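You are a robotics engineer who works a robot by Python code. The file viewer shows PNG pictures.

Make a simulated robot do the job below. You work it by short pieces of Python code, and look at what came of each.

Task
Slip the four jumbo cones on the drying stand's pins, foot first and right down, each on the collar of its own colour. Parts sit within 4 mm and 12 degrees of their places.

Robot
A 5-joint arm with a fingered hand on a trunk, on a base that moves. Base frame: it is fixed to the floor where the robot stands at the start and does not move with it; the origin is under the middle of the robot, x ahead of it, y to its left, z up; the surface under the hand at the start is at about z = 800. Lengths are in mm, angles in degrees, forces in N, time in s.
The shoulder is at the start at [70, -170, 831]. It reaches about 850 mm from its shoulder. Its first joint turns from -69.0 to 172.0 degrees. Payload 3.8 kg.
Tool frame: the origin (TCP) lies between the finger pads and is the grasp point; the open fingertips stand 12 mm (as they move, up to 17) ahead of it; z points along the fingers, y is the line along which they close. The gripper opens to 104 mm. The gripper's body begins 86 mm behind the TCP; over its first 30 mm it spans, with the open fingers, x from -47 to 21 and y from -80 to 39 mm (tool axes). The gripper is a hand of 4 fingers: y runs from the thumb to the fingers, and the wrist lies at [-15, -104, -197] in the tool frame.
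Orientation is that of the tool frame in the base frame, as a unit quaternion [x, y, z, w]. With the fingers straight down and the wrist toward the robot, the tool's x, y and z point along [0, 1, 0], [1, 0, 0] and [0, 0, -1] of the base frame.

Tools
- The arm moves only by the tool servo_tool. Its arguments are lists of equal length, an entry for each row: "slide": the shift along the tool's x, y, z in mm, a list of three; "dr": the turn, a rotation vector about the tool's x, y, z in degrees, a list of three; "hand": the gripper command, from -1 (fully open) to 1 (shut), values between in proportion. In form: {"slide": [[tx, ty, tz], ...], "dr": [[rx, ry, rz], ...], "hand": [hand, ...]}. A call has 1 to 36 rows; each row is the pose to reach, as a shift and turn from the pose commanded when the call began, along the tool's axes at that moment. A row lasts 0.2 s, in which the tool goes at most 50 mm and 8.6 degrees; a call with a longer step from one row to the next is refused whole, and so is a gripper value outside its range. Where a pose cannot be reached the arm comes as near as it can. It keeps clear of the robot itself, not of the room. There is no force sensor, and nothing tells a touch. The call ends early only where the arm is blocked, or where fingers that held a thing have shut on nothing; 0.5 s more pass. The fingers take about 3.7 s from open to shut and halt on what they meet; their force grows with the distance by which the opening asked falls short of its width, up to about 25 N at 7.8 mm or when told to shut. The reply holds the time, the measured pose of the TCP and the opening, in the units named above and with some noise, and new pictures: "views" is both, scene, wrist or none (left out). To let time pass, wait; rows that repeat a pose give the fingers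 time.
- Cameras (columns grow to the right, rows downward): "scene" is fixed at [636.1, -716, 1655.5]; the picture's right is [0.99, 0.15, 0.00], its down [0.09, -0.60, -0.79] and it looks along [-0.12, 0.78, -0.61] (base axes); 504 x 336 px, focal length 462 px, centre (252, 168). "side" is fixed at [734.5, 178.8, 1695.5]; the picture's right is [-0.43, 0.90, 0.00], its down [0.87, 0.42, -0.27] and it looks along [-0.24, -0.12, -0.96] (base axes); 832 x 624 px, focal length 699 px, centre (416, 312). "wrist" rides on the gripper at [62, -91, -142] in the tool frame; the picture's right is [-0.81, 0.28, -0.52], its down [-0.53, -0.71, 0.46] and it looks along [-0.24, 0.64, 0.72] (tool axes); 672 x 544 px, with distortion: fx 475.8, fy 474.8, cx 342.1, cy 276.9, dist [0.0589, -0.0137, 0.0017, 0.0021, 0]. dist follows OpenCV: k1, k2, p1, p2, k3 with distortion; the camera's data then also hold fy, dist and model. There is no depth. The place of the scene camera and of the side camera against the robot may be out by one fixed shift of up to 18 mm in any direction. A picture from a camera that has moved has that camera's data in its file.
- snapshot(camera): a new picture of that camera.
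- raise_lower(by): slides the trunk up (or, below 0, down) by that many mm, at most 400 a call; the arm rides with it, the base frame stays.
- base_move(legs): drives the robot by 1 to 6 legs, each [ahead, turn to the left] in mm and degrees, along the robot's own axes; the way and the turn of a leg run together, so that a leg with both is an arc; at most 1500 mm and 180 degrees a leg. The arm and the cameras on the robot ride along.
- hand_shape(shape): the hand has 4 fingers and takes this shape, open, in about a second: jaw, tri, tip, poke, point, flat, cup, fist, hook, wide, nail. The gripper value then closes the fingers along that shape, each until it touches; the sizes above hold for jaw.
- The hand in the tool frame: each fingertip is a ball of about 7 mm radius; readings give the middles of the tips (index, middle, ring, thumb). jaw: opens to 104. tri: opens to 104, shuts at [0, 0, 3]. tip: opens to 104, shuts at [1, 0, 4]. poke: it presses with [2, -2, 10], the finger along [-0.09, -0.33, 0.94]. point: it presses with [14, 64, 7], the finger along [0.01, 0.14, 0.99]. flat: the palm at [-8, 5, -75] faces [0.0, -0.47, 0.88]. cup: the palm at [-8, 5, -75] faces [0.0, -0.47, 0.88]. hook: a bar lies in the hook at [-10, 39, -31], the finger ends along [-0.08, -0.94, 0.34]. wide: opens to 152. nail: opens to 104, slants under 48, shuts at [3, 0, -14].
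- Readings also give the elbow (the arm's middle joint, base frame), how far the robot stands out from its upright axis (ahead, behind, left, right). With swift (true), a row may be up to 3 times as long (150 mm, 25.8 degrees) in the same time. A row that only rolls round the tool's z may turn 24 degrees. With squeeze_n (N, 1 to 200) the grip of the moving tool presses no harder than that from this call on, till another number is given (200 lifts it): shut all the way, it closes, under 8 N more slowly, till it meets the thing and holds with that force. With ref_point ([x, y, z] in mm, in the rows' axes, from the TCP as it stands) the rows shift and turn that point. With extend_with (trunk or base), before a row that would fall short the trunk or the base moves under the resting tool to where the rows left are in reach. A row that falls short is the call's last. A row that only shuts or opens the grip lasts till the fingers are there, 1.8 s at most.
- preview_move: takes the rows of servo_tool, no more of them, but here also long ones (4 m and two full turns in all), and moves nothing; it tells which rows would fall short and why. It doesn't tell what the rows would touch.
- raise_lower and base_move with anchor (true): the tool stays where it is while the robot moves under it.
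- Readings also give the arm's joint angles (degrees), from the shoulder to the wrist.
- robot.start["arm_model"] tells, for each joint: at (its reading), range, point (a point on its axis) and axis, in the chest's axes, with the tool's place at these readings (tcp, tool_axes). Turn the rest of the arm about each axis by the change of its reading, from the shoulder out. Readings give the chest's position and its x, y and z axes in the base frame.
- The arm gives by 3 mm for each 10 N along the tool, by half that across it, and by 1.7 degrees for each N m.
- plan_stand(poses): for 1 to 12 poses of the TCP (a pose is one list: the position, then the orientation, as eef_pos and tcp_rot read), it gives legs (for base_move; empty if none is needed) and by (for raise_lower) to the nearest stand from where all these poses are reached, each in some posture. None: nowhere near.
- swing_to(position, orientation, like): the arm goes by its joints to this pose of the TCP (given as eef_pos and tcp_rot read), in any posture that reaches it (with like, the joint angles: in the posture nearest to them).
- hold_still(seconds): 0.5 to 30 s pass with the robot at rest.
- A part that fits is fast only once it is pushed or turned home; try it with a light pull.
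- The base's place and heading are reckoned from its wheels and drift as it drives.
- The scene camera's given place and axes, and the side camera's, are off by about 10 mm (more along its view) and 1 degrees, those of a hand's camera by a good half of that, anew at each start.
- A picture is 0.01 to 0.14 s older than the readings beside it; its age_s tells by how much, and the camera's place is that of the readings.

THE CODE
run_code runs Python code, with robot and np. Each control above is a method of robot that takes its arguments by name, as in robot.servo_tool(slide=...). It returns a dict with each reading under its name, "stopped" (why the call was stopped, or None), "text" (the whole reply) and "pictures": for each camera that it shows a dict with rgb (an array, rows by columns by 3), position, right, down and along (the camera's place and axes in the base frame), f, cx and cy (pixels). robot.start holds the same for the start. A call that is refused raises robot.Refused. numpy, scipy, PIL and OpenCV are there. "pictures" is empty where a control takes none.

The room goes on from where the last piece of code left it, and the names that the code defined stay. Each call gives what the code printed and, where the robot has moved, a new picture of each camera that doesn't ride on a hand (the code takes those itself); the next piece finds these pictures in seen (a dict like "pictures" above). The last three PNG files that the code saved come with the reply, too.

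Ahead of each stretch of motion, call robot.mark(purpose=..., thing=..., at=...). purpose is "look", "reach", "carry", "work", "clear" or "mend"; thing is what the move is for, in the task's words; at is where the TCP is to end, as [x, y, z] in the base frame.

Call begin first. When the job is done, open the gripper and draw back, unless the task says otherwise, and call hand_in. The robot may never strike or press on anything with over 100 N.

Request:
begin()

```text
The code runs in /workdir/runs/start0.
t: 0.0
eef_pos: [596.8, -34.8, 1076.7]
tcp_rot: [0.707, 0.707, 0.001, 0.001]
width: 103.7
shape: jaw
fingertips: [[5.8, 58.2, 3.7], [-10.5, 58.9, 4.2], [-28.2, 58.5, -0.2], [-0.3, -59.3, 1.9]]
joint angles: [127.0, -11.1, 0.0, 20.2, 0.0, -110.2, 11.1]
elbow: [315.7, -103.4, 1055.4]
trunk travel left (down, up): [-283.0, 657.0]
robot x, y, heading: [-6.0, 0.7, 0.1]
stands out: [673.0, 272.0, 309.0, 309.0]
chest position: [-0.5, -0.4, 830.5]
chest axes: [[1.0, 0.0, -0.0001], [0.0, 1.0, 0.0001], [0.0001, -0.0001, 1.0]]
at 0 s; pictures: scene, side
```

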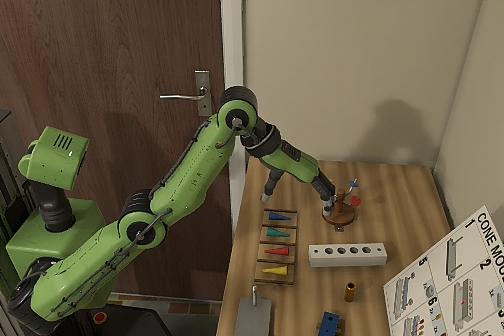

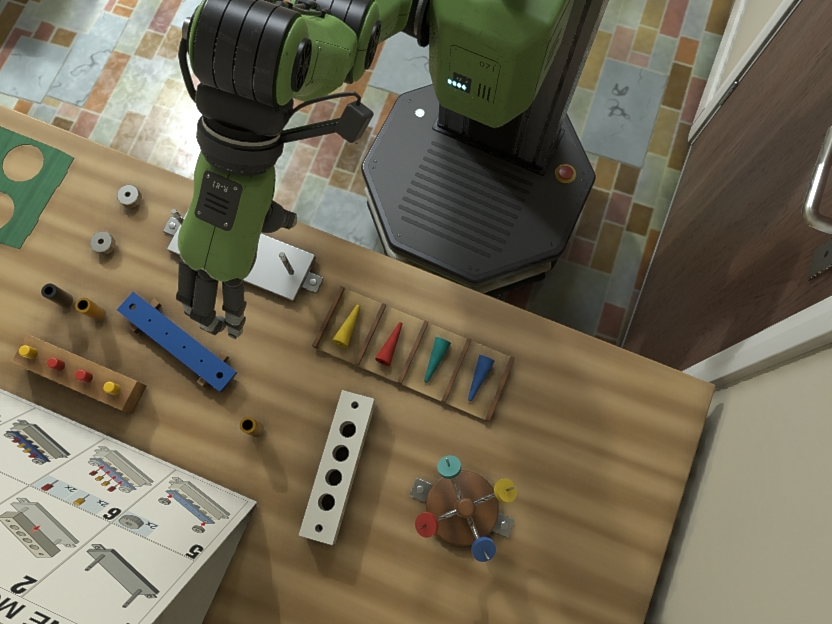

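```python
import numpy as np, cv2, json
from PIL import Image
S=robot.start
print({k:v for k,v in S.items() if k not in('pictures','text')})
for k,p in S['pictures'].items():
    print(k,{a:b for a,b in p.items() if a!='rgb'})
def crop(p,box,s,name):
    im=Image.fromarray(p['rgb']).crop(box); im=im.resize((int(im.width*s),int(im.height*s)),Image.BICUBIC); im.save(name)
crop(S['pictures']['side'],(290,270,550,580),4,'a.png')
crop(S['pictures']['scene'],(240,160,400,300),7,'b.png')
w=robot.snapshot(camera='wrist')
print(w['text'])
pw=w['pictures']['wrist']; print({a:b for a,b in pw.items() if a!='rgb'})
Image.fromarray(pw['rgb']).save('c.png')
```

```text
{'stopped': None, 't': 0.0, 'eef_pos': [596.8, -34.8, 1076.7], 'tcp_rot': [0.707, 0.707, 0.001, 0.001], 'width': 103.7, 'shape': 'jaw', 'fingertips': [[5.8, 58.2, 3.7], [-10.5, 58.9, 4.2], [-28.2, 58.5, -0.2], [-0.3, -59.3, 1.9]], 'joint angles': [127.0, -11.1, 0.0, 20.2, 0.0, -110.2, 11.1], 'elbow': [315.7, -103.4, 1055.4], 'trunk travel left (down, up)': [-283.0, 657.0], 'robot x, y, heading': [-6.0, 0.7, 0.1], 'stands out': [673.0, 272.0, 309.0, 309.0], 'chest position': [-0.5, -0.4, 830.5], 'chest axes': [[1.0, 0.0, -0.0001], [0.0, 1.0, 0.0001], [0.0001, -0.0001, 1.0]], 'arm_model': {'at': [126.97, -11.12, 0.0, 20.18, 0.0, -110.17, 11.13], 'range': [[-66.0, 170.0], [-23.0, 147.0], [0.0, 0.0], [2.0, 144.0], [0.0, 0.0], [-115.0, 115.0], [-172.0, 172.0]], 'point': [[70.0, -100.4, 0.1], [70.0, -169.5, 0.1], [149.8, -149.9, 60.2], [318.3, -104.0, 224.1], [390.9, -85.6, 283.2], [492.8, -50.7, 443.1], [525.9, -50.7, 399.2]], 'axis': [[0.0, -1.0, 0.0001], [0.6015, -0.0001, -0.7989], [0.0, 0.0, 0.0], [0.1541, -0.9812, 0.1161], [0.0, 0.0, 0.0], [0.1541, -0.9812, 0.1161], [0.6018, 0.0, -0.7987]], 'slides': [False, False, False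, False, False, False, False], 'tcp': [597.2, -35.7, 245.9], 'tool_axes': [[0.0, 1.0, 0.0], [1.0, 0.0, -0.0001], [-0.0001, 0.0, -1.0]]}}
scene {'position': array([ 636.1, -716. , 1655.5]), 'right': array([0.9891, 0.147 , 0.    ]), 'down': array([ 0.0897, -0.6035, -0.7923]), 'along': array([-0.1165,  0.7837, -0.6101]), 'f': 461.6, 'cx': 252.0, 'cy': 168.0, 'age_s': 0.015}
wrist {'position': array([ 506.8,   27.2, 1218.5]), 'right': array([ 0.2747, -0.8104,  0.5175]), 'down': array([-0.7145, -0.5322, -0.4543]), 'along': array([ 0.6435, -0.2449, -0.7251]), 'f': 475.8, 'cx': 342.1, 'cy': 276.9, 'fy': 474.8, 'dist': array([ 0.0589, -0.0137,  0.0017,  0.0021,  0.    ]), 'model': 'radial', 'age_s': 0.046}
side {'position': array([ 734.5,  178.8, 1695.5]), 'right': array([-0.4323,  0.9017,  0.    ]), 'down': array([ 0.869 ,  0.4166, -0.267 ]), 'along': array([-0.2408, -0.1155, -0.9637]), 'f': 698.8, 'cx': 416.0, 'cy': 312.0, 'age_s': 0.032}
taken
{'position': array([ 506.8,   27.2, 1218.5]), 'right': array([ 0.2747, -0.8104,  0.5175]), 'down': array([-0.7145, -0.5322, -0.4543]), 'along': array([ 0.6435, -0.2449, -0.7251]), 'f': 475.8, 'cx': 342.1, 'cy': 276.9, 'fy': 474.8, 'dist': array([ 0.0589, -0.0137,  0.0017,  0.0021,  0.    ]), 'model': 'radial', 'age_s': 0.046}
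at 0 s; pictures: a.png, b.png, c.png
```

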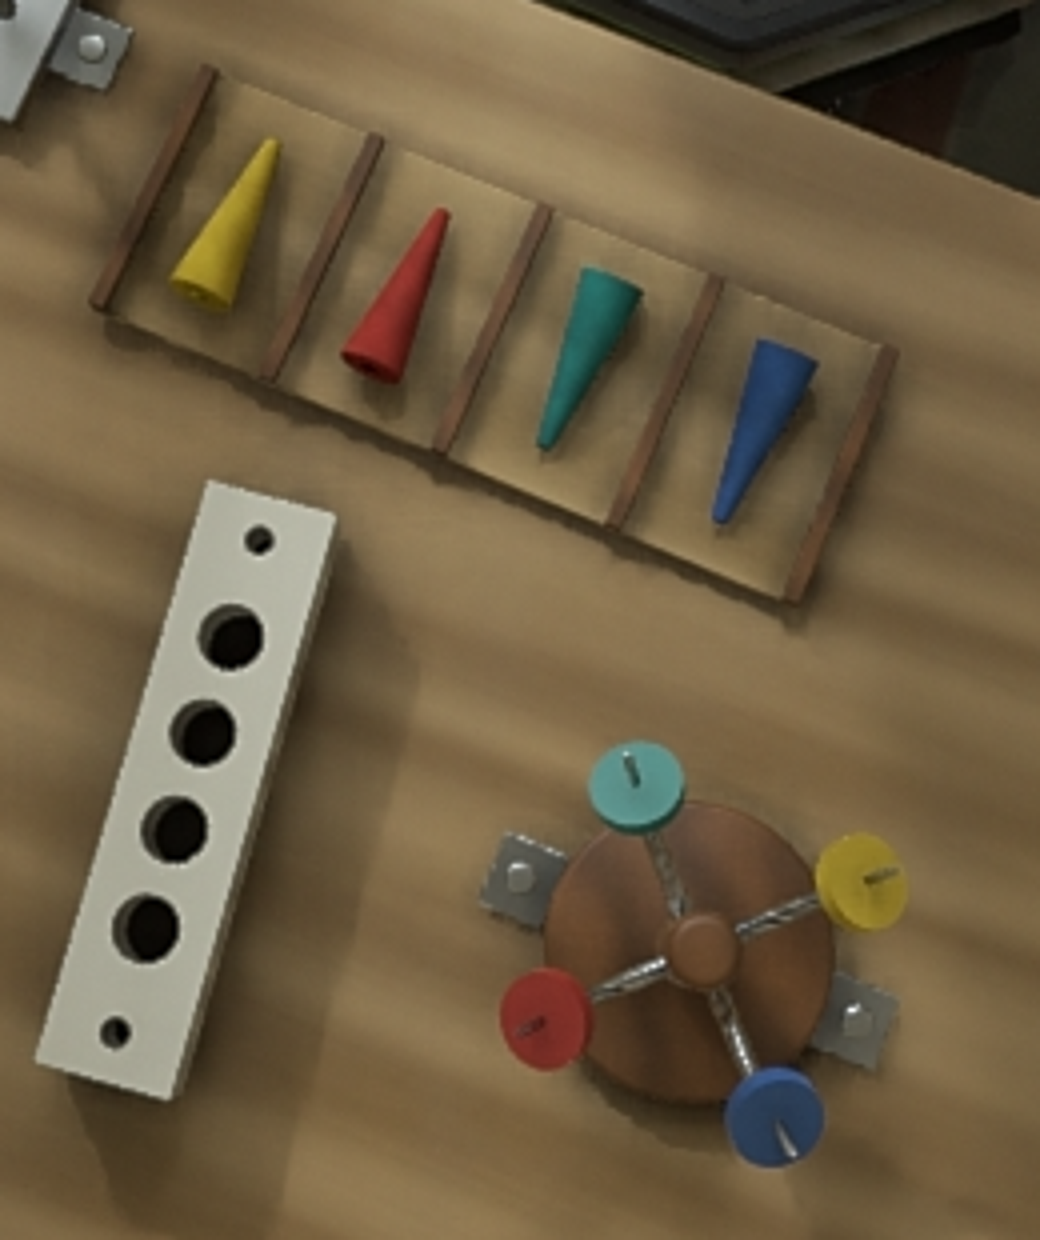

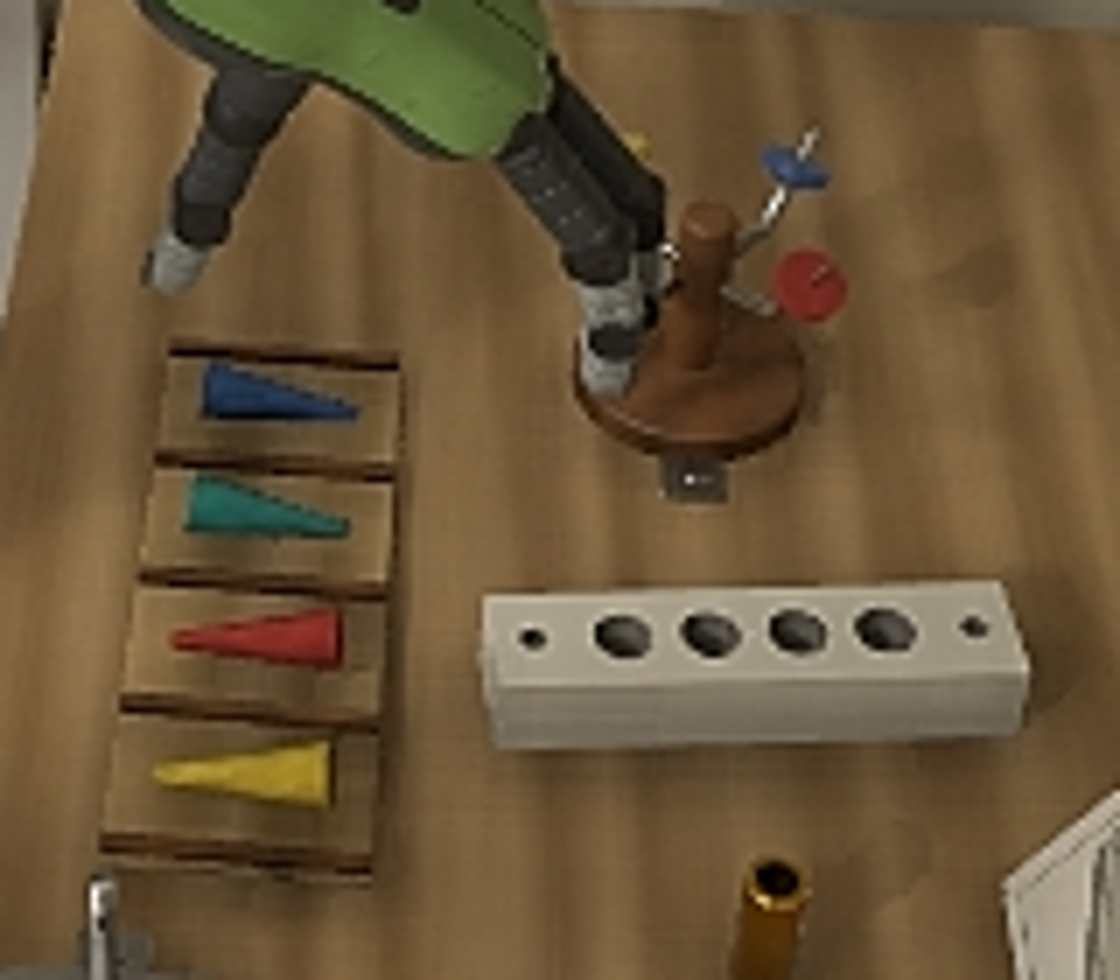

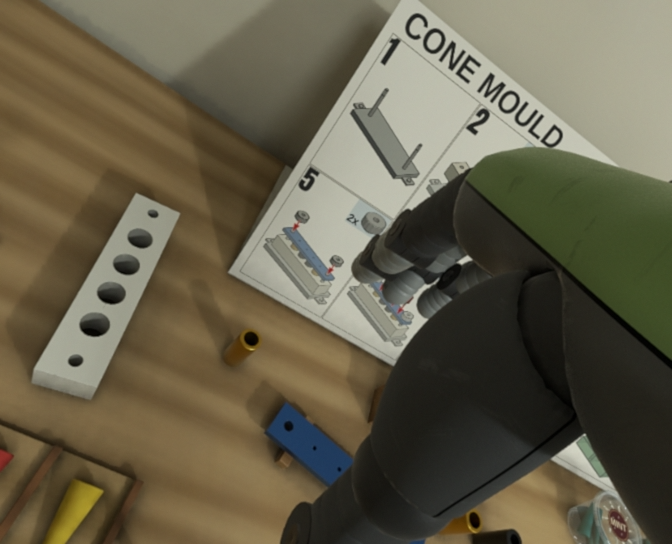

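```python
from scipy.spatial.transform import Rotation as Rot
def avg(cam,n=8):
    L=[];P=[]
    for i in range(n):
        r=robot.snapshot(camera=cam); p=r['pictures'][cam]; L.append(p['rgb'].astype(float)); P.append(p)
    q=dict(P[-1]); q['rgb']=np.clip(np.mean(L,0)+.5,0,255).astype(np.uint8); q['f32']=np.mean(L,0)
    for k in('position','right','down','along'): q[k]=np.mean([p[k] for p in P],0)
    q['pos_std']=np.std([p['position'] for p in P],0)
    q['r']={k:v for k,v in r.items() if k not in('pictures',)}
    return q
side0=avg('side'); scene0=avg('scene'); wr0=avg('wrist')
print(wr0['r'],wr0['pos_std'],wr0['position'])
def cropg(p,box,s,name,step=10,pts=None,gain=1.0):
    from PIL import ImageDraw
    a=np.clip(p['rgb'].astype(float)*gain,0,255).astype(np.uint8)
    im=Image.fromarray(a).crop(box); im=im.resize((int(im.width*s),int(im.height*s)),Image.BICUBIC)
    d=ImageDraw.Draw(im)
    if step:
      for x in range((box[0]//step+1)*step,box[2],step):
        X=(x-box[0])*s; d.line([X,0,X,8],fill='white'); d.text((X+2,8),str(x),fill='white')
      for y in range((box[1]//step+1)*step,box[3],step):
        Y=(y-box[1])*s; d.line([0,Y,8,Y],fill='white'); d.text((10,Y-4),str(y),fill='white')
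    if pts is not None:
        for u,v in pts:
            X=(u-box[0])*s;Y=(v-box[1])*s; d.ellipse([X-1,Y-1,X+1,Y+1],fill='magenta')
    im.save(name); return im
cropg(side0,(400,445,530,575),8,'a.png')
cropg(scene0,(315,170,370,235),16,'b.png',5)
cropg(side0,(305,280,525,430),5.5,'c.png')
```

```text
{'stopped': None, 'text': 'taken', 'taken': ''} [5.68434189e-14 3.55271368e-15 0.00000000e+00] [ 506.8   27.2 1218.5]
at 0 s; pictures: a.png, b.png, c.png
```

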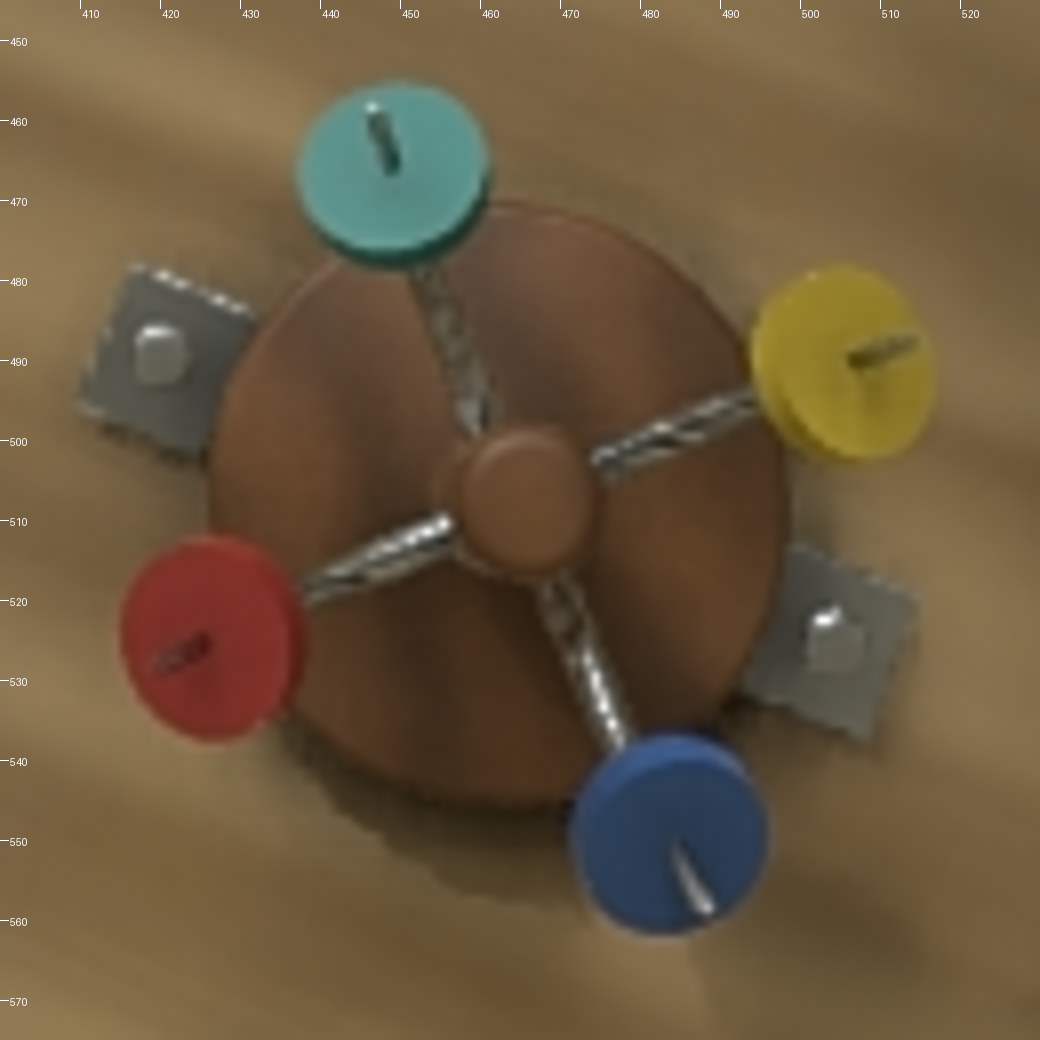

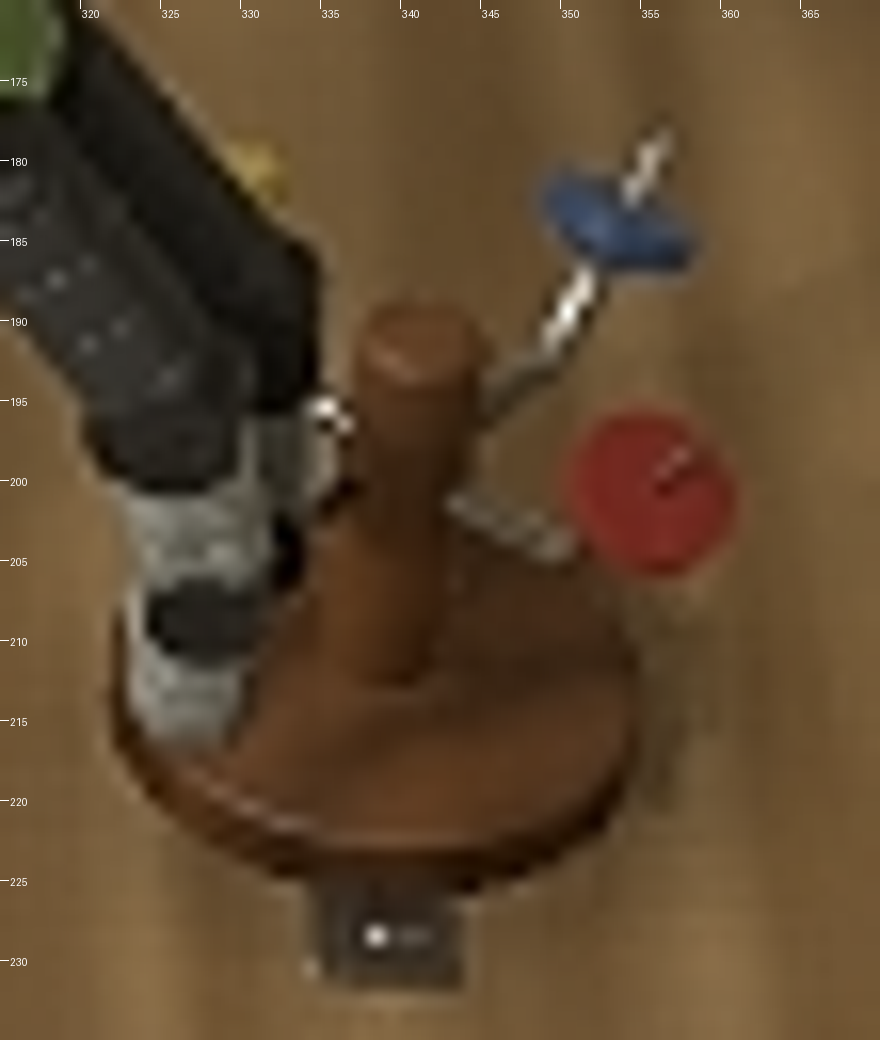

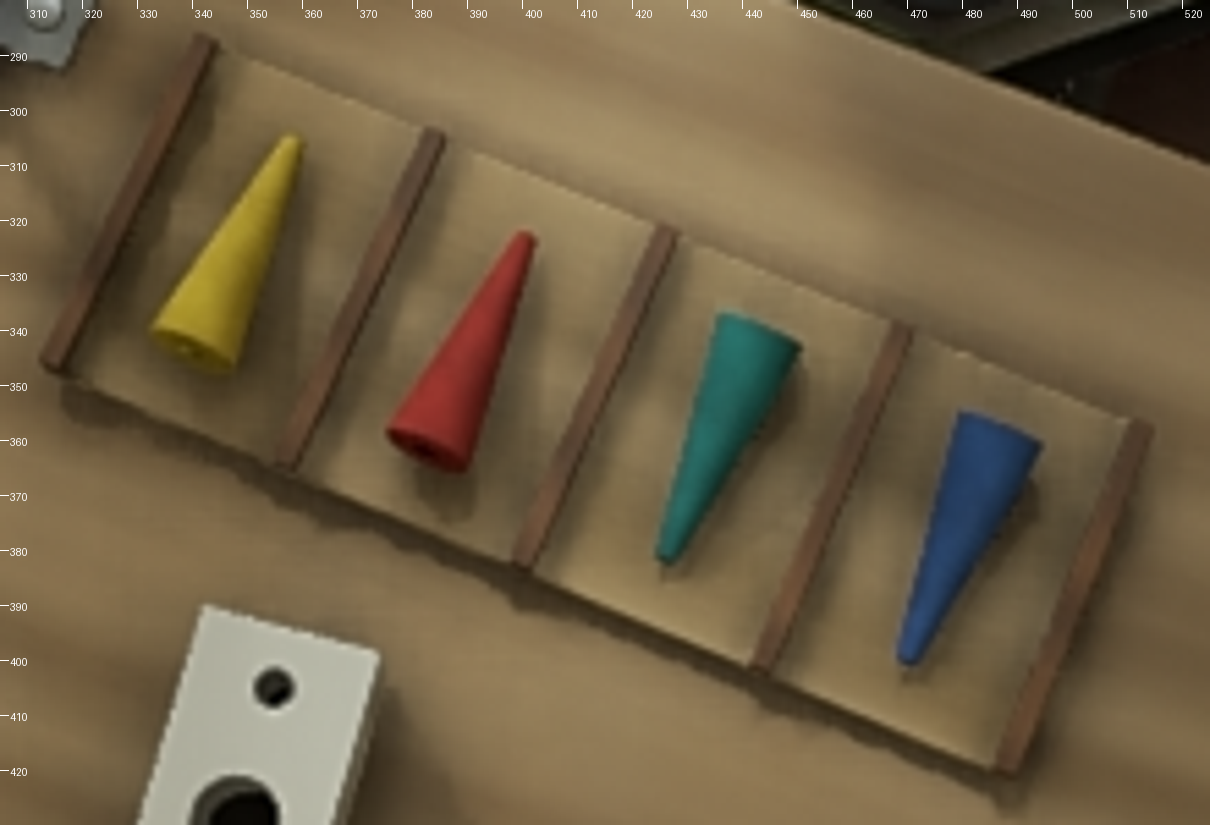

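```python
cropg(wr0,(0,180,360,544),3.2,'a.png',20,gain=1.3)
cropg(scene0,(235,200,405,336),7,'b.png',10,gain=1.2)
cropg(side0,(100,230,400,560),3.6,'c.png',20,gain=1.2)
```

```text
at 0 s; pictures: a.png, b.png, c.png
```

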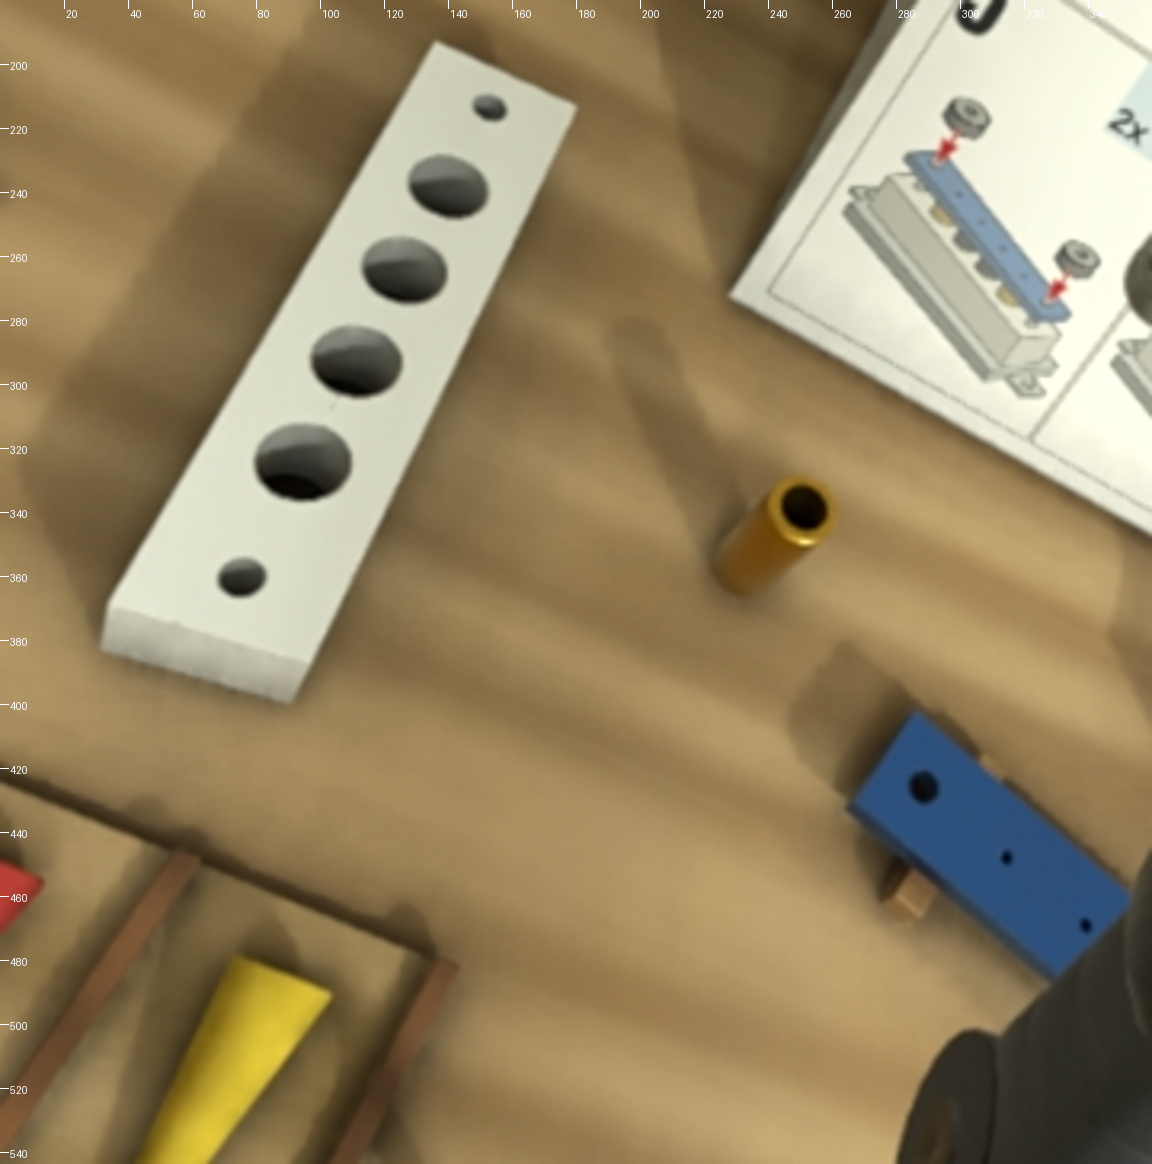

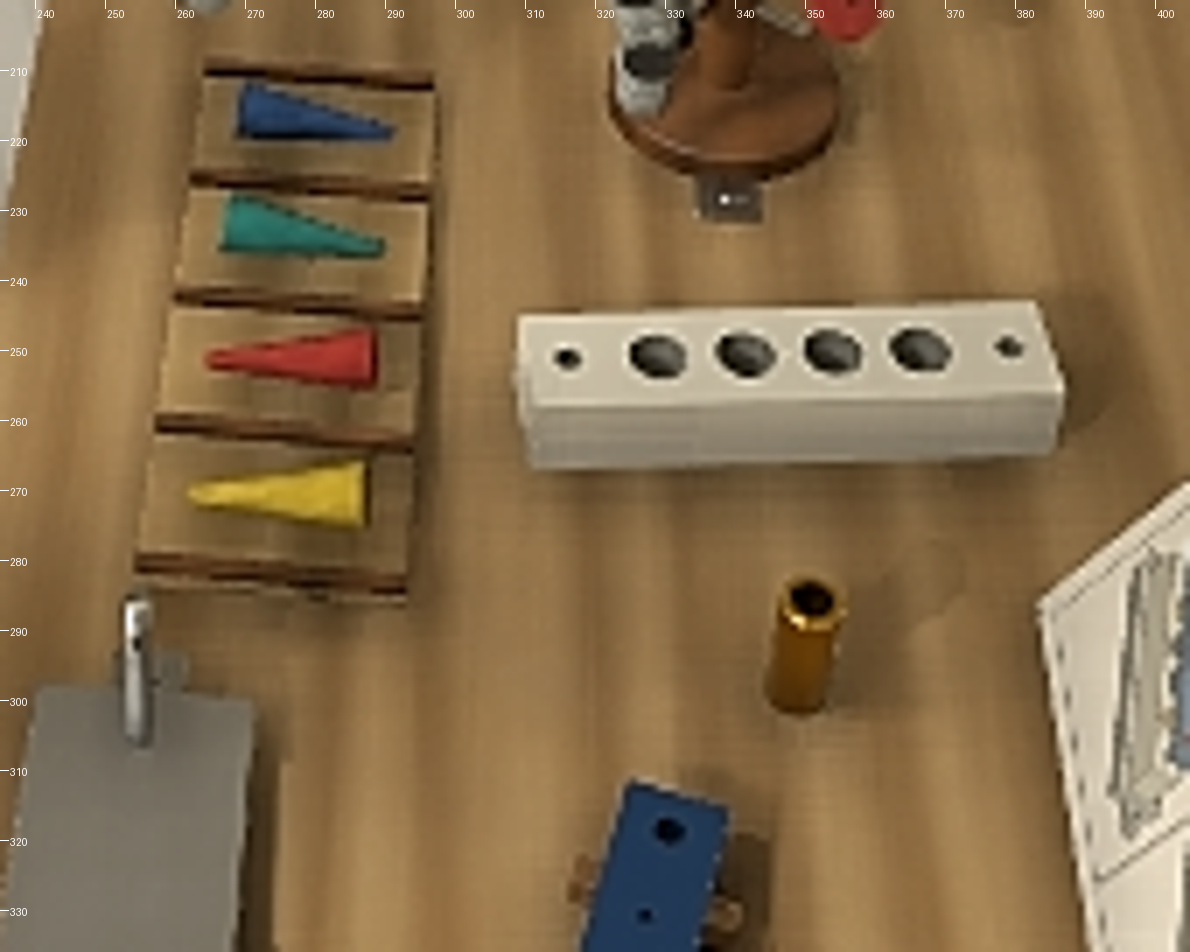

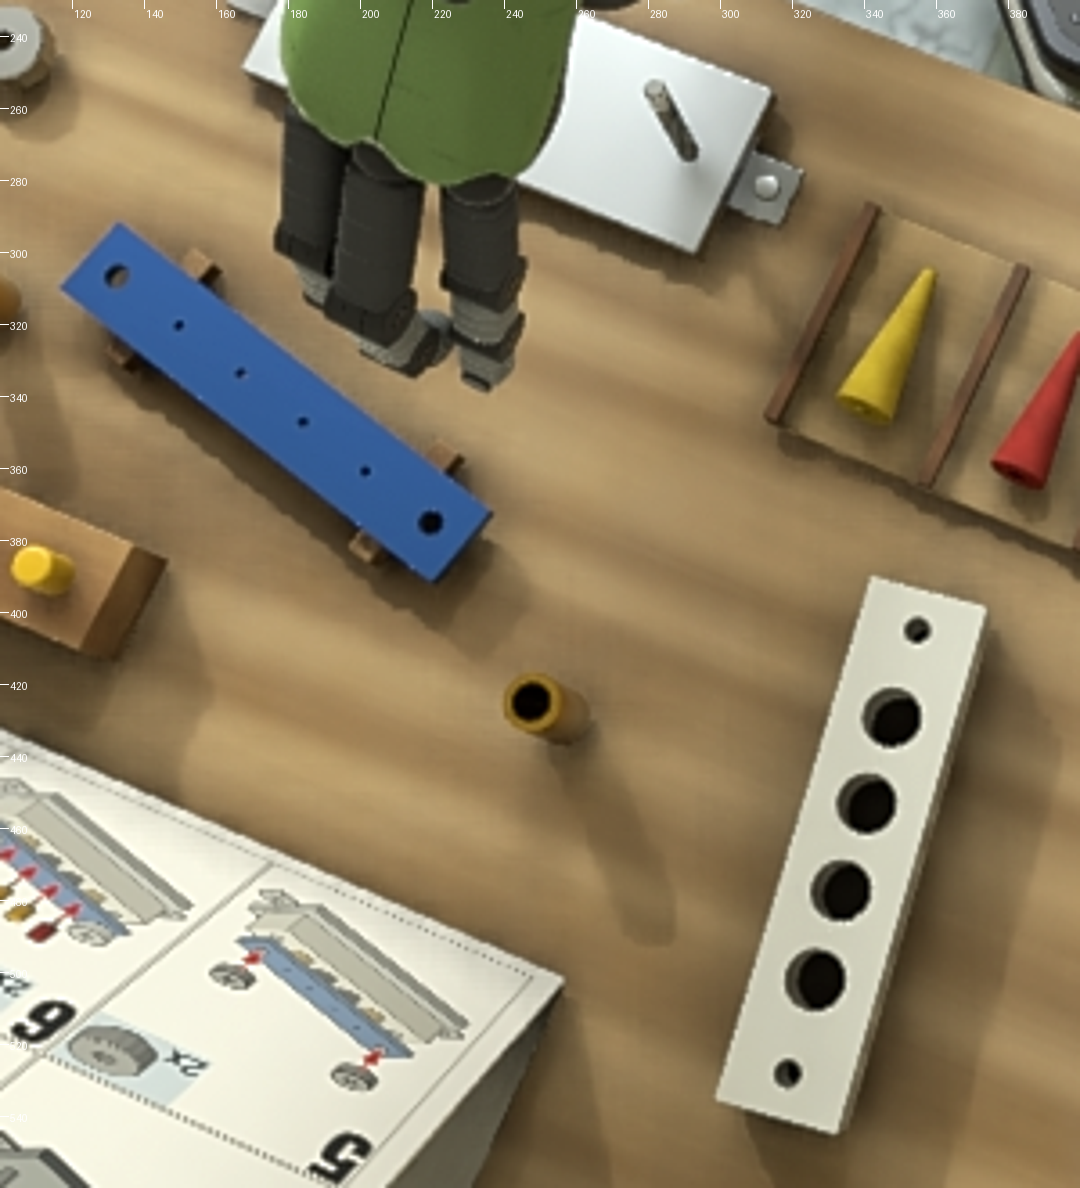

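```python
from scipy.optimize import least_squares
np.set_printoptions(precision=2,suppress=True,linewidth=160)
def camR(p):
    M=np.array([p['right'],p['down'],p['along']],float).T
    u,_,vt=np.linalg.svd(M); return u@vt
def mkcam(p,d=np.zeros(6)):
    R=camR(p); c=np.array(p['position'],float)+R@d[:3]; R=R@Rot.from_rotvec(np.radians(d[3:])).as_matrix()
    return dict(R=R,c=c,fx=p['f'],fy=p.get('fy',p['f']),cx=p['cx'],cy=p['cy'],dist=np.array(p.get('dist',np.zeros(5))))
def proj(C,X):
    X=np.asarray(X,float); q=(X-C['c'])@C['R']; x=q[...,0]/q[...,2]; y=q[...,1]/q[...,2]
    k1,k2,p1,p2,k3=C['dist']; r2=x*x+y*y; f=1+k1*r2+k2*r2**2+k3*r2**3
    xd=x*f+2*p1*x*y+p2*(r2+2*x*x); yd=y*f+p1*(r2+2*y*y)+2*p2*x*y
    return np.stack([C['fx']*xd+C['cx'],C['fy']*yd+C['cy']],-1)
def ray(C,uv):
    K=np.array([[C['fx'],0,C['cx']],[0,C['fy'],C['cy']],[0,0,1]])
    n=cv2.undistortPoints(np.array(uv,float).reshape(-1,1,2),K,C['dist']).reshape(-1,2)
    d=np.c_[n,np.ones(len(n))]@C['R'].T; d/=np.linalg.norm(d,axis=1)[:,None]
    return d[0] if np.ndim(uv)==1 else d
def onz(C,uv,z):
    d=ray(C,uv); return C['c']+d*(z-C['c'][2])/d[2]
def tri(L):
    A=np.zeros((3,3));b=np.zeros(3)
    for C,uv in L:
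        d=ray(C,uv);M=np.eye(3)-np.outer(d,d);A+=M;b+=M@C['c']
    return np.linalg.solve(A,b)
def cv_(o,s,D): return {k:(o[0]+v[0]/s,o[1]+v[1]/s) for k,v in D.items()}
ow=cv_((0,180),3.2,dict(fs=(490,107.5),h4=(448.5,186),h3=(405,270),h2=(357,361.5),h1=(303.5,462),ns=(242,577.5),tube=(804,508),bb=(924,787.5),b1=(1007,858),b2=(1086,926),pc=(729,294),wfp=(436,41),wfm=(578,106),wnp=(108,603),wnm=(311,664),d0f=(448,962),d1f=(190,856)))
osc=cv_((235,200),7,dict(ns=(567.5,358),h1=(658,356),h2=(745.5,354),h3=(832.5,351.5),h4=(919.5,349.5),fs=(1009,347),tube=(811,599),bb=(669,830),b1=(645,915),pc=(1037,605),wnp=(518,316),wfp=(1035,302),wfm=(1065,390),wnm=(526,405),ytip=(188,493),rtip=(206,360),ttip=(385,246),btip=(394,132),yfoot=(366,494),rfoot=(376,358),tfoot=(225,222),bfoot=(239,111)))
osc.update(cv_((315,170),16,dict(rbase=(655,490),rtop=(692,452),bbase=(620,214),btop=(667,130),post=(421,340))))
osi=cv_((100,230),3.6,dict(ns=(917,630),h1=(892,717),h2=(866.5,803),h3=(841,891),h4=(815.5,980),fs=(788,1073.5),tube=(531,702),bb=(431,522.5),b1=(365.5,471),b2=(303,422),pc=(566,980),wnm=(871,576),wnp=(987,607),wfp=(838,1134),wfm=(716,1099)))
osi.update(cv_((305,280),5.5,dict(ytip=(293,137),rtip=(527,233),ttip=(666,562),btip=(908,661),yfoot=(192,349),rfoot=(427,450),tfoot=(761,331),bfoot=(1002,428),d0f=(50,362),d1f=(284,462))))
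osi.update(cv_((400,445),8,dict(rbase=(207,640),rtop=(155,668),bbase=(673,845),btop=(710,915),post=(528,500),tbase=(393,167),ttop=(372,103),ybase=(850,361),ytop=(917,343))))
views=[('wrist',wr0,ow),('scene',scene0,osc),('side',side0,osi)]
def BA(views,extra=None):
    names=sorted({k for _,_,o in views for k in o if sum(k in oo for _,_,oo in views)>1})
    X0=np.array([tri([(mkcam(p),o[k]) for _,p,o in views if k in o]) for k in names])
    ci={'wrist':0,'scene':1,'side':2}
    def res(x):
        D=x[:18].reshape(3,6); sh=x[18:21]; X=x[21:].reshape(-1,3); r=[]
        for cam,p,o in views:
            C=mkcam(p,D[ci[cam]])
            if cam!='wrist': C['c']=C['c']+sh
            ks=[k for k in names if k in o]
            r.append(((proj(C,X[[names.index(k) for k in ks]])-np.array([o[k] for k in ks]))/0.4).ravel())
        r+= [D[0,:3]/3.5,D[0,3:]/0.4,D[1:,:3].ravel()/7,D[1:,3:].ravel()/0.7,sh/8]
        return np.concatenate(r)
    s=least_squares(res,np.r_[np.zeros(21),X0.ravel()],loss='soft_l1')
    return s.x[:18].reshape(3,6),s.x[18:21],dict(zip(names,s.x[21:].reshape(-1,3))),s
D,sh,PT,s=BA(views)
print(D,sh,np.sqrt(np.mean(s.fun**2)))
for k,v in PT.items(): print(k,v)
```

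```text
[[ 0.91 -0.08  1.87  0.28 -0.09 -0.04]
 [-3.3  -1.85  0.93  0.64 -0.79  0.91]
 [ 4.19 -1.25 -1.76  0.21 -0.08  0.63]] [-15.37   7.86   4.15] 0.43534287069429284
b1 [ 669.66 -139.01  824.75]
b2 [ 663.58 -168.21  824.78]
bb [ 676.01 -108.88  824.31]
bbase [727.01 274.29 886.15]
bfoot [510.84 190.83 820.84]
btip [569.21 193.01 815.02]
btop [733.03 281.06 899.22]
d0f [590.29 -18.86 817.76]
d1f [588.53  40.85 815.82]
fs [787.48  92.06 834.67]
h1 [668.81  71.27 836.07]
h2 [698.25  76.36 835.63]
h3 [727.75  81.59 835.17]
h4 [757.15  86.85 834.98]
ns [638.48  65.93 836.48]
pc [794.79   5.86 806.81]
post [693.62 237.49 886.15]
rbase [729.8  204.53 886.3 ]
rfoot [572.57  71.4  821.68]
rtip [513.71  69.18 814.7 ]
rtop [735.71 199.42 899.  ]
tfoot [513.51 130.25 821.84]
ttip [571.64 132.56 814.83]
tube [716.52 -38.78 851.65]
wfm [804.67  73.88 835.02]
wfp [797.69 115.06 834.22]
wnm [628.33  42.87 836.66]
wnp [621.27  84.17 836.29]
yfoot [574.14  10.75 821.29]
ytip [515.93   8.11 815.55]
at 0 s; pictures: none, as the robot has not moved
```

```python
def cams():
    Cs=mkcam(scene0,D[1]);Cs['c']+=sh; Cd=mkcam(side0,D[2]);Cd['c']+=sh; return Cs,Cd
Csc,Csi=cams()
for uv in [(0,108),(400,258),(714,383),(645,624)]: print(uv,onz(Csi,uv,803))
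for uv in [(250,157),(432,167),(217,335),(450,230)]: print(uv,onz(Csc,uv,803))
for uv in [(362,170),(400,95),(595,178),(553,258),(478,282),(393,250)]: print('base',uv,onz(Csi,uv,250))
for k in('tbase','ybase'): print(k,onz(Csi,osi[k],886.2))
for k in('ttop','ytop'): print(k,onz(Csi,osi[k],899.1))
print('poster top', tri([(mkcam(wr0,D[0]),(405,-5)),(Csc,(484,205))]))
AM=S['arm_model']; JI=[0,1,3,5,6]
Q0=np.array(AM['at'])[JI]; JP=np.array(AM['point'])[JI]; JA=np.array(AM['axis'])[JI]; JA/=np.linalg.norm(JA,axis=1)[:,None]
JR=np.array(AM['range'])[JI]; TCP0=np.array(AM['tcp']); R0=np.array(AM['tool_axes']).T
def rotm(a,t):
    K=np.array([[0,-a[2],a[1]],[a[2],0,-a[0]],[-a[1],a[0],0]]); return np.eye(3)+np.sin(t)*K+(1-np.cos(t))*K@K
def fk(q,B=(0,0,0,830.5),full=False):
    R=rotm((0,0,1),np.radians(B[2])); t=np.array([B[0],B[1],B[3]],float); pts=[];ax=[]
    for i in range(5):
        pts.append(R@JP[i]+t); ax.append(R@JA[i])
        Ri=rotm(JA[i],np.radians(q[i]-Q0[i])); t=t+R@(JP[i]-Ri@JP[i]); R=R@Ri
    if full: return R@TCP0+t,R@R0,np.array(pts),np.array(ax)
    return R@TCP0+t,R@R0
p,R,pts,ax=fk(Q0,full=True); print(p,pts, (pts-p)@R, ax@R)
p,R,pts,ax=fk(np.zeros(5),full=True); print(p,R,pts,ax)
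cropg(side0,(130,0,420,350),3,'a.png',20,gain=1.5)
cropg(scene0,(130,70,360,250),5,'b.png',20,gain=1.5)
```

```text
(0, 108) [ 465.5  -601.39  803.  ]
(400, 258) [429.32  27.62 803.  ]
(714, 383) [413.11 470.53 803.  ]
(645, 624) [723.04 488.48 803.  ]
(250, 157) [415.4  474.79 803.  ]
(432, 167) [976.35 489.39 803.  ]
(217, 335) [ 443.86 -165.3   803.  ]
(450, 230) [979.3  215.74 803.  ]
base (362, 170) [  95.94 -242.96  250.  ]
base (400, 95) [-117.19 -247.79  250.  ]
base (595, 178) [-109.64  247.51  250.  ]
base (553, 258) [110.32 233.4  250.  ]
base (478, 282) [230.96 105.91 250.  ]
base (393, 250) [242.06 -94.49 250.  ]
tbase [659.87 201.5  886.2 ]
ybase [657.01 271.05 886.2 ]
ttop [653.98 195.01 899.1 ]
ytop [651.78 277.26 899.1 ]
poster top [ 945.49   12.93 1062.96]
[ 597.2  -35.7 1076.4] [[  70.  -100.4  830.6]
 [  70.  -169.5  830.6]
 [ 318.3 -104.  1054.6]
 [ 492.8  -50.7 1273.6]
 [ 525.9  -50.7 1229.7]] [[ -64.7  -527.18  245.85]
 [-133.8  -527.18  245.85]
 [ -68.3  -278.9    21.83]
 [ -15.   -104.42 -197.19]
 [ -15.    -71.32 -153.29]] [[-1.   -0.   -0.  ]
 [-0.    0.6   0.8 ]
 [-0.98  0.15 -0.12]
 [-0.98  0.15 -0.12]
 [ 0.    0.6   0.8 ]]
[  34.83 -154.6   -12.7 ] [[-0.   0.8 -0.6]
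 [ 1.   0.  -0. ]
 [-0.  -0.6 -0.8]] [[  70.   -100.4   830.6 ]
 [  69.99 -169.5   830.61]
 [  99.64 -169.53  491.14]
 [  70.05 -169.57  207.63]
 [  70.09 -169.58  152.65]] [[ 0. -1.  0.]
 [-1. -0. -0.]
 [-0. -1.  0.]
 [-0. -1.  0.]
 [ 0. -0. -1.]]
at 0 s; pictures: a.png, b.png
```

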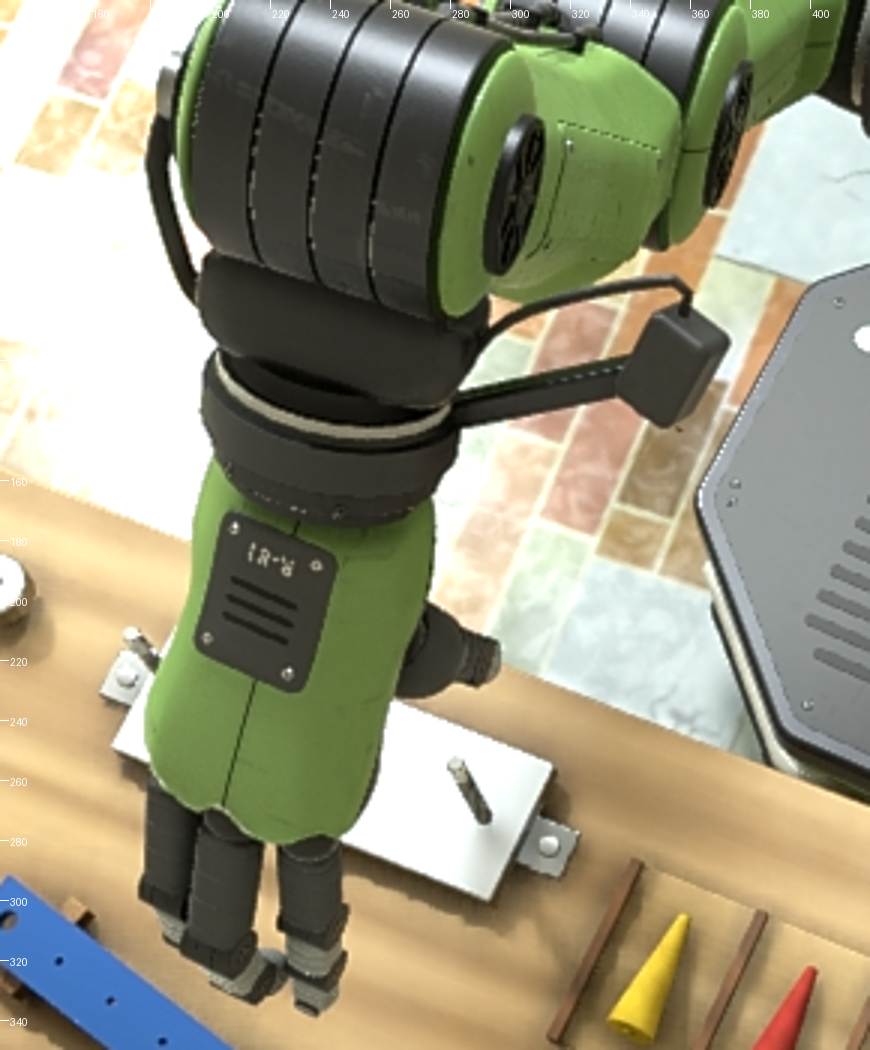

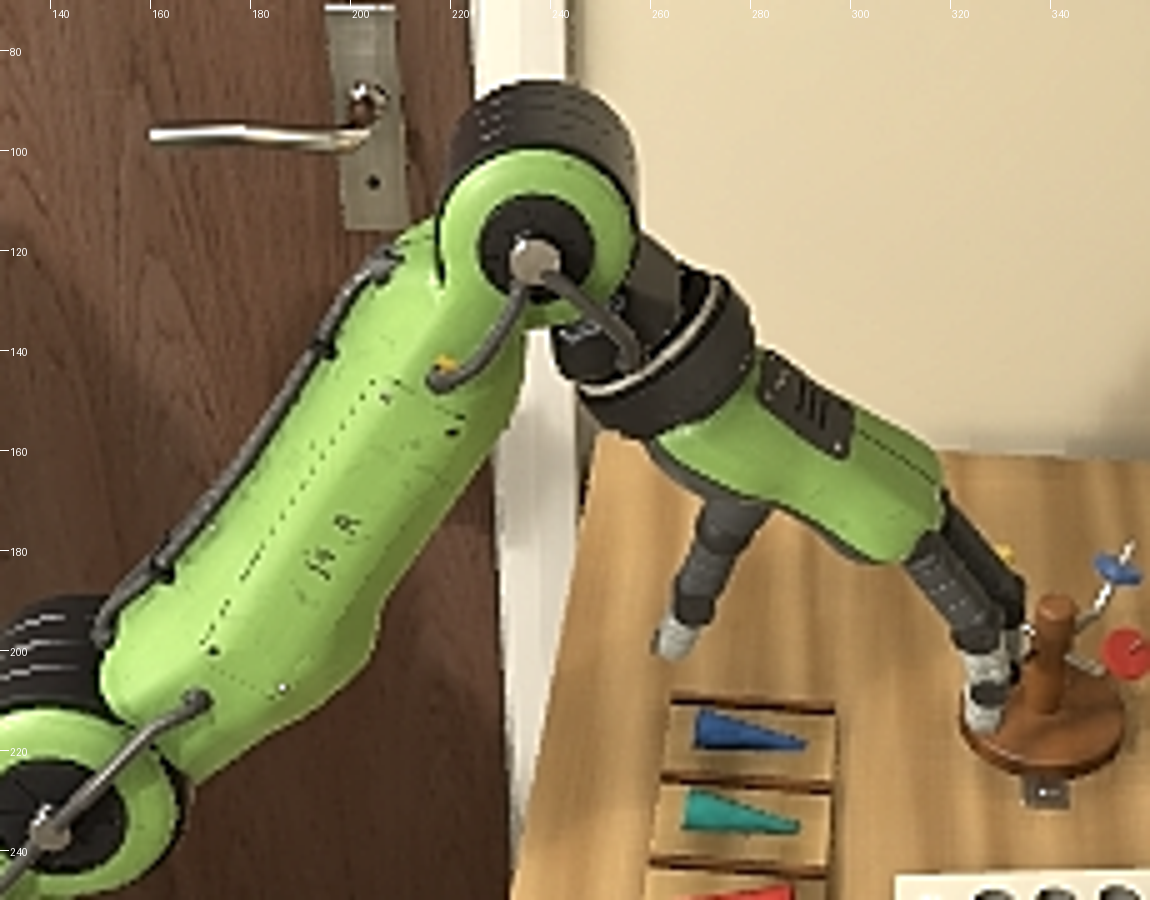

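```python
def unit(v): v=np.asarray(v,float); return v/np.linalg.norm(v,axis=-1,keepdims=True)
p_,R_,pts_,ax_=fk(np.zeros(5),full=True)
WT=(pts_[3]-p_)@R_; UT=ax_[4]@R_; RZ=R_.copy()
E0=pts_[2]-pts_[1]; F0=pts_[3]-pts_[2]; LF=np.linalg.norm(F0); FA=np.arctan2(F0[0],-F0[2])
HS=np.arange(560,1480,4.0)
def ik6(p,R,b,hs=HS):
    Rb=rotm((0,0,1),np.radians(b[2])); p=Rb.T@(p-np.array([b[0],b[1],0])); R=Rb.T@R
    W=p+R@WT; u=R@UT; out=[]
    def geo(h,s1,s2):
        V=W-np.stack([70+0*h,-169.5+0*h,h+0.1],-1); n=s1*unit(np.cross(V,u))
        f=s2*unit(np.stack([-n[:,2],0*h,n[:,0]],-1))   # local forward
        d=np.cross(f,n)  # local down
        Fv=V-(E0[0]*f-E0[2]*d)
        return np.linalg.norm(Fv,axis=1)-LF,n,f,d,Fv
    for s1 in(1,-1):
        for s2 in(1,-1):
            e=geo(hs,s1,s2)[0]
            for i in np.nonzero(e[:-1]*e[1:]<0)[0]:
                h=hs[i]+(hs[i+1]-hs[i])*e[i]/(e[i]-e[i+1]); ee,n,f,d,Fv=[a[0] for a in geo(np.array([h]),s1,s2)]
                if abs(ee)>2: continue
                q1=np.arctan2(f[2],f[0]); q2=np.arctan2(-d[1],-n[1]); q4=np.arctan2(Fv@f,Fv@d)-FA; q6=np.arctan2(u@f,u@d)-q4
                q7=np.arctan2(np.cross(-n,R[:,0])@u,-n@R[:,0])
                q=(np.degrees([q1,q2,q4,q6,q7])+180)%360-180
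                if np.all(q>JR[:,0]) and np.all(q<JR[:,1]): out.append((q,h))
    return out
qq=np.array([60,30,50,-40,70.]);pp,RR=fk(qq,(10,20,40,1000)); print(ik6(pp,RR,(10,20,40)))
CONE={'y':(PT['yfoot'],PT['ytip']),'r':(PT['rfoot'],PT['rtip']),'t':(PT['tfoot'],PT['ttip']),'b':(PT['bfoot'],PT['btip'])}
POST=np.array([693.4,237.8,886.2]); AZ={'r':-42.5,'b':47.5,'y':137.5,'t':227.5}; TILT=33
def pin(k):
    e=np.array([np.cos(np.radians(AZ[k])),np.sin(np.radians(AZ[k])),0]); return POST+49.4*e, e*np.sin(np.radians(TILT))+np.array([0,0,np.cos(np.radians(TILT))])
GD=22
def frame(fd,y,s,a):
    # fd: foot direction (world), y: tool y; in the tool the foot points along (s cos a,0,sin a)
    a=np.radians(a); ft=np.array([s*np.cos(a),0,np.sin(a)]); yt=np.array([0,1.,0])
    return np.c_[fd,y,np.cross(fd,y)]@np.c_[ft,yt,np.cross(ft,yt)].T
def grasp(k,s,a,roll=0):
    F,T=CONE[k]; fd=unit(F-T); y=unit(np.cross([0,0,-1],s*fd)); y=rotm(fd,np.radians(roll))@y
    return F-GD*fd,frame(fd,y,s,a)
def place(k,s,a,spin,up=0):
    P,d=pin(k); y=unit(np.cross([0,0,1],d)); y=rotm(d,np.radians(spin))@y
    return P+(GD+up)*d,frame(-d,y,s,a)
HSP=np.array([(8,24,3,9),(8,35,-20,11),(10,40,-42,12),(10,22,-75,16),(-9,24,3,9),(-10,35,-20,11),(-12,40,-42,12),(-12,22,-75,16),
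(-28,60,0,9),(-30,60,-22,11),(-34,50,-45,12),(-36,22,-78,14),(0,-24,2,9),(0,-35,-22,12),(0,-42,-50,14),(2,-40,-80,18),(-12,5,-90,35),(-13,-25,-110,35),(-15,-55,-135,45),(-15,-104,-197,62),(66,-97,-149,25)],float)
def dseg(X,a,b):
    t=np.clip((X-a)@(b-a)/((b-a)@(b-a)),0,1); return np.linalg.norm(X-a-t[:,None]*(b-a),axis=1)
def spheres(q,B):
    p,R,pts,_=fk(q,B,True); X=[p+HSP[:,:3]@R.T]; r=[HSP[:,3]]
    for a,b in((pts[1],pts[2]),(pts[2],pts[3])):
        X.append(a+np.linspace(0,1,7)[:,None]*(b-a)); r.append(np.full(7,62.))
    return np.vstack(X),np.concatenate(r)
def clear(q,B,k=None,others='rbyt',tips=True,det=False):
    X,r=spheres(q,B); o={}
    if not tips: m=np.ones(len(r),bool); m[[0,4,8,12]]=False; X=X[m];r=r[m]
    o['table']=(np.hypot(np.maximum(415-X[:,0],0),np.maximum(X[:,2]-812,0))-r).min()
    o['wall']=min((465-X[:,1]-r).min(),(970-X[:,0]-r).min())
    o['block']=(dseg(X,np.array([635,65,818.]),np.array([790,92,818.]))-28-r).min()
    o['poster']=(dseg(X,np.array([795,6,807.]),np.array([945,13,1063.]))-r).min()
    o['tube']=(dseg(X,np.array([716,-39,807.]),np.array([716,-39,850.]))-10-r).min()
    o['post']=(dseg(X,POST-[0,0,80],POST-[0,0,5])-12-r).min()
    for j in 'rbyt':
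        if j==k: continue
        P,d=pin(j); o['c'+j]=(dseg(X,P,P+d*2)-15-r).min()
        if j in others: o['cone'+j]=(dseg(X,P,P+d*57)-7-r).min()
    return o if det else min(o.values())
def marg(q): return min((q-JR[:,0]).min(),(JR[:,1]-q).min())
for b in [(0,0,40),(60,40,35),(60,40,60),(60,40,90)]:
    print('BASE',b)
    for k in 'yrtb':
        for s in(1,-1):
            for a in(-20,0,20,40):
                for q,h in ik6(*grasp(k,s,a),b): print(' ',k,s,a,q.round(0),round(h),round(clear(q,(*b,h),tips=False)))
```

```text
[(array([ 74.18,  29.53,  47.64, -49.95,  62.95]), np.float64(881.7548964050031)), (array([ 60.  ,  30.  ,  50.  , -39.98,  69.99]), np.float64(1000.000041004031))]
BASE (0, 0, 40)
  y -1 -20 [-11. 140.  69.  91. 121.] 705 10
  y -1 -20 [-48. 121.  94.  41.  88.] 1117 10
  y -1 0 [-49. 115. 107.  11.  70.] 1172 15
  y -1 20 [-45. 102. 120. -14.  47.] 1174 11
  y -1 40 [-36.  76. 128. -31.  12.] 1163 5
  r -1 -20 [-16. 139.  87.  67. 117.] 817 11
  r -1 -20 [-35. 131.  98.  43. 101.] 1015 11
  r -1 0 [-41. 126. 113.   8.  82.] 1103 15
  r -1 20 [-39. 120. 127. -20.  66.] 1098 10
  r -1 40 [-31. 112. 140. -43.  47.] 1040 4
  t 1 -20 [-27. 141. 120.   6.  97.] 992 14
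BASE (60, 40, 35)
  y -1 -20 [ -2. 141.  80.  89. 123.] 690 10
  y -1 -20 [-51. 120. 104.  32.  81.] 1156 10
  y -1 0 [-52. 112. 116.   4.  62.] 1193 15
  y -1 20 [-47.  96. 128. -19.  37.] 1189 11
  y -1 40 [-40.  64. 132. -29.  -4.] 1194 5
  r -1 -20 [ -7. 141.  98.  67. 119.] 790 11
  r -1 -20 [-39. 129. 111.  31.  94.] 1070 11
  r -1 0 [-43. 124. 124.  -0.  76.] 1121 15
  r -1 20 [-39. 116. 138. -27.  59.] 1103 10
  t 1 -20 [-21. 144. 133.   1.  97.] 979 14
BASE (60, 40, 60)
  y 1 0 [ -9.  24.  73. -92. 147.] 1468 15
  y -1 -20 [-66.  85.  87.  32.  63.] 1305 10
  y -1 0 [-61.  71.  95.  10.  41.] 1345 15
  y -1 20 [-48.  47.  90.   2.   6.] 1405 11
  r 1 0 [  -7.   25.   93. -113.  147.] 1373 14
  r -1 -20 [-62.  90.  95.  24.  69.] 1287 11
  r -1 0 [-58.  77. 105.  -0.  47.] 1316 15
  r -1 20 [-46.  50. 103. -12.   9.] 1364 10
  t 1 -20 [-54.  80. 119. -19.  47.] 1273 14
  t 1 0 [-58.  94. 107.   7.  71.] 1266 15
  t 1 20 [  5. 140.  56. 109. 153.] 570 -51
  t 1 20 [-58.  99.  95.  34.  88.] 1227 2
  t 1 40 [  9. 125.  69. 104. 165.] 635 -62
  t 1 40 [-54. 101.  86.  60. 104.] 1152 -10
  t -1 0 [   7.   19.   70. -111.  137.] 1417 15
  b 1 -20 [-51.  97. 127. -28.  63.] 1210 13
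  b 1 0 [-54. 104. 113.   0.  81.] 1221 15
  b 1 20 [  3. 140.  68.  95. 152.] 612 -41
  b 1 20 [-52. 106. 101.  29.  96.] 1184 -1
  b 1 40 [  3. 125.  78.  91. 160.] 687 -53
  b 1 40 [-46. 106.  91.  56. 112.] 1103 -10
  b -1 20 [ 41.  16.   9. -93. 124.] 1430 -17
BASE (60, 40, 90)
  y 1 40 [ -55.   37.  109. -102. -145.] 1325 -10
  y -1 -20 [-64.  49.  56.  51.  54.] 1380 10
  r 1 40 [ -46.   37.  110. -111. -150.] 1313 -11
  r -1 -20 [-62.  52.  64.  41.  57.] 1389 11
  t 1 0 [-58.  52.  74.  25.  54.] 1409 15
  t 1 20 [-64.  61.  68.  48.  74.] 1342 2
  t 1 40 [-64.  65.  59.  73.  89.] 1268 -10
  b 1 0 [-57.  57.  82.  15.  58.] 1393 15
  b 1 20 [-61.  66.  74.  40.  78.] 1336 -1
  b 1 40 [-60.  69.  64.  66.  94.] 1268 -10
at 0 s; pictures: none, as the robot has not moved
```

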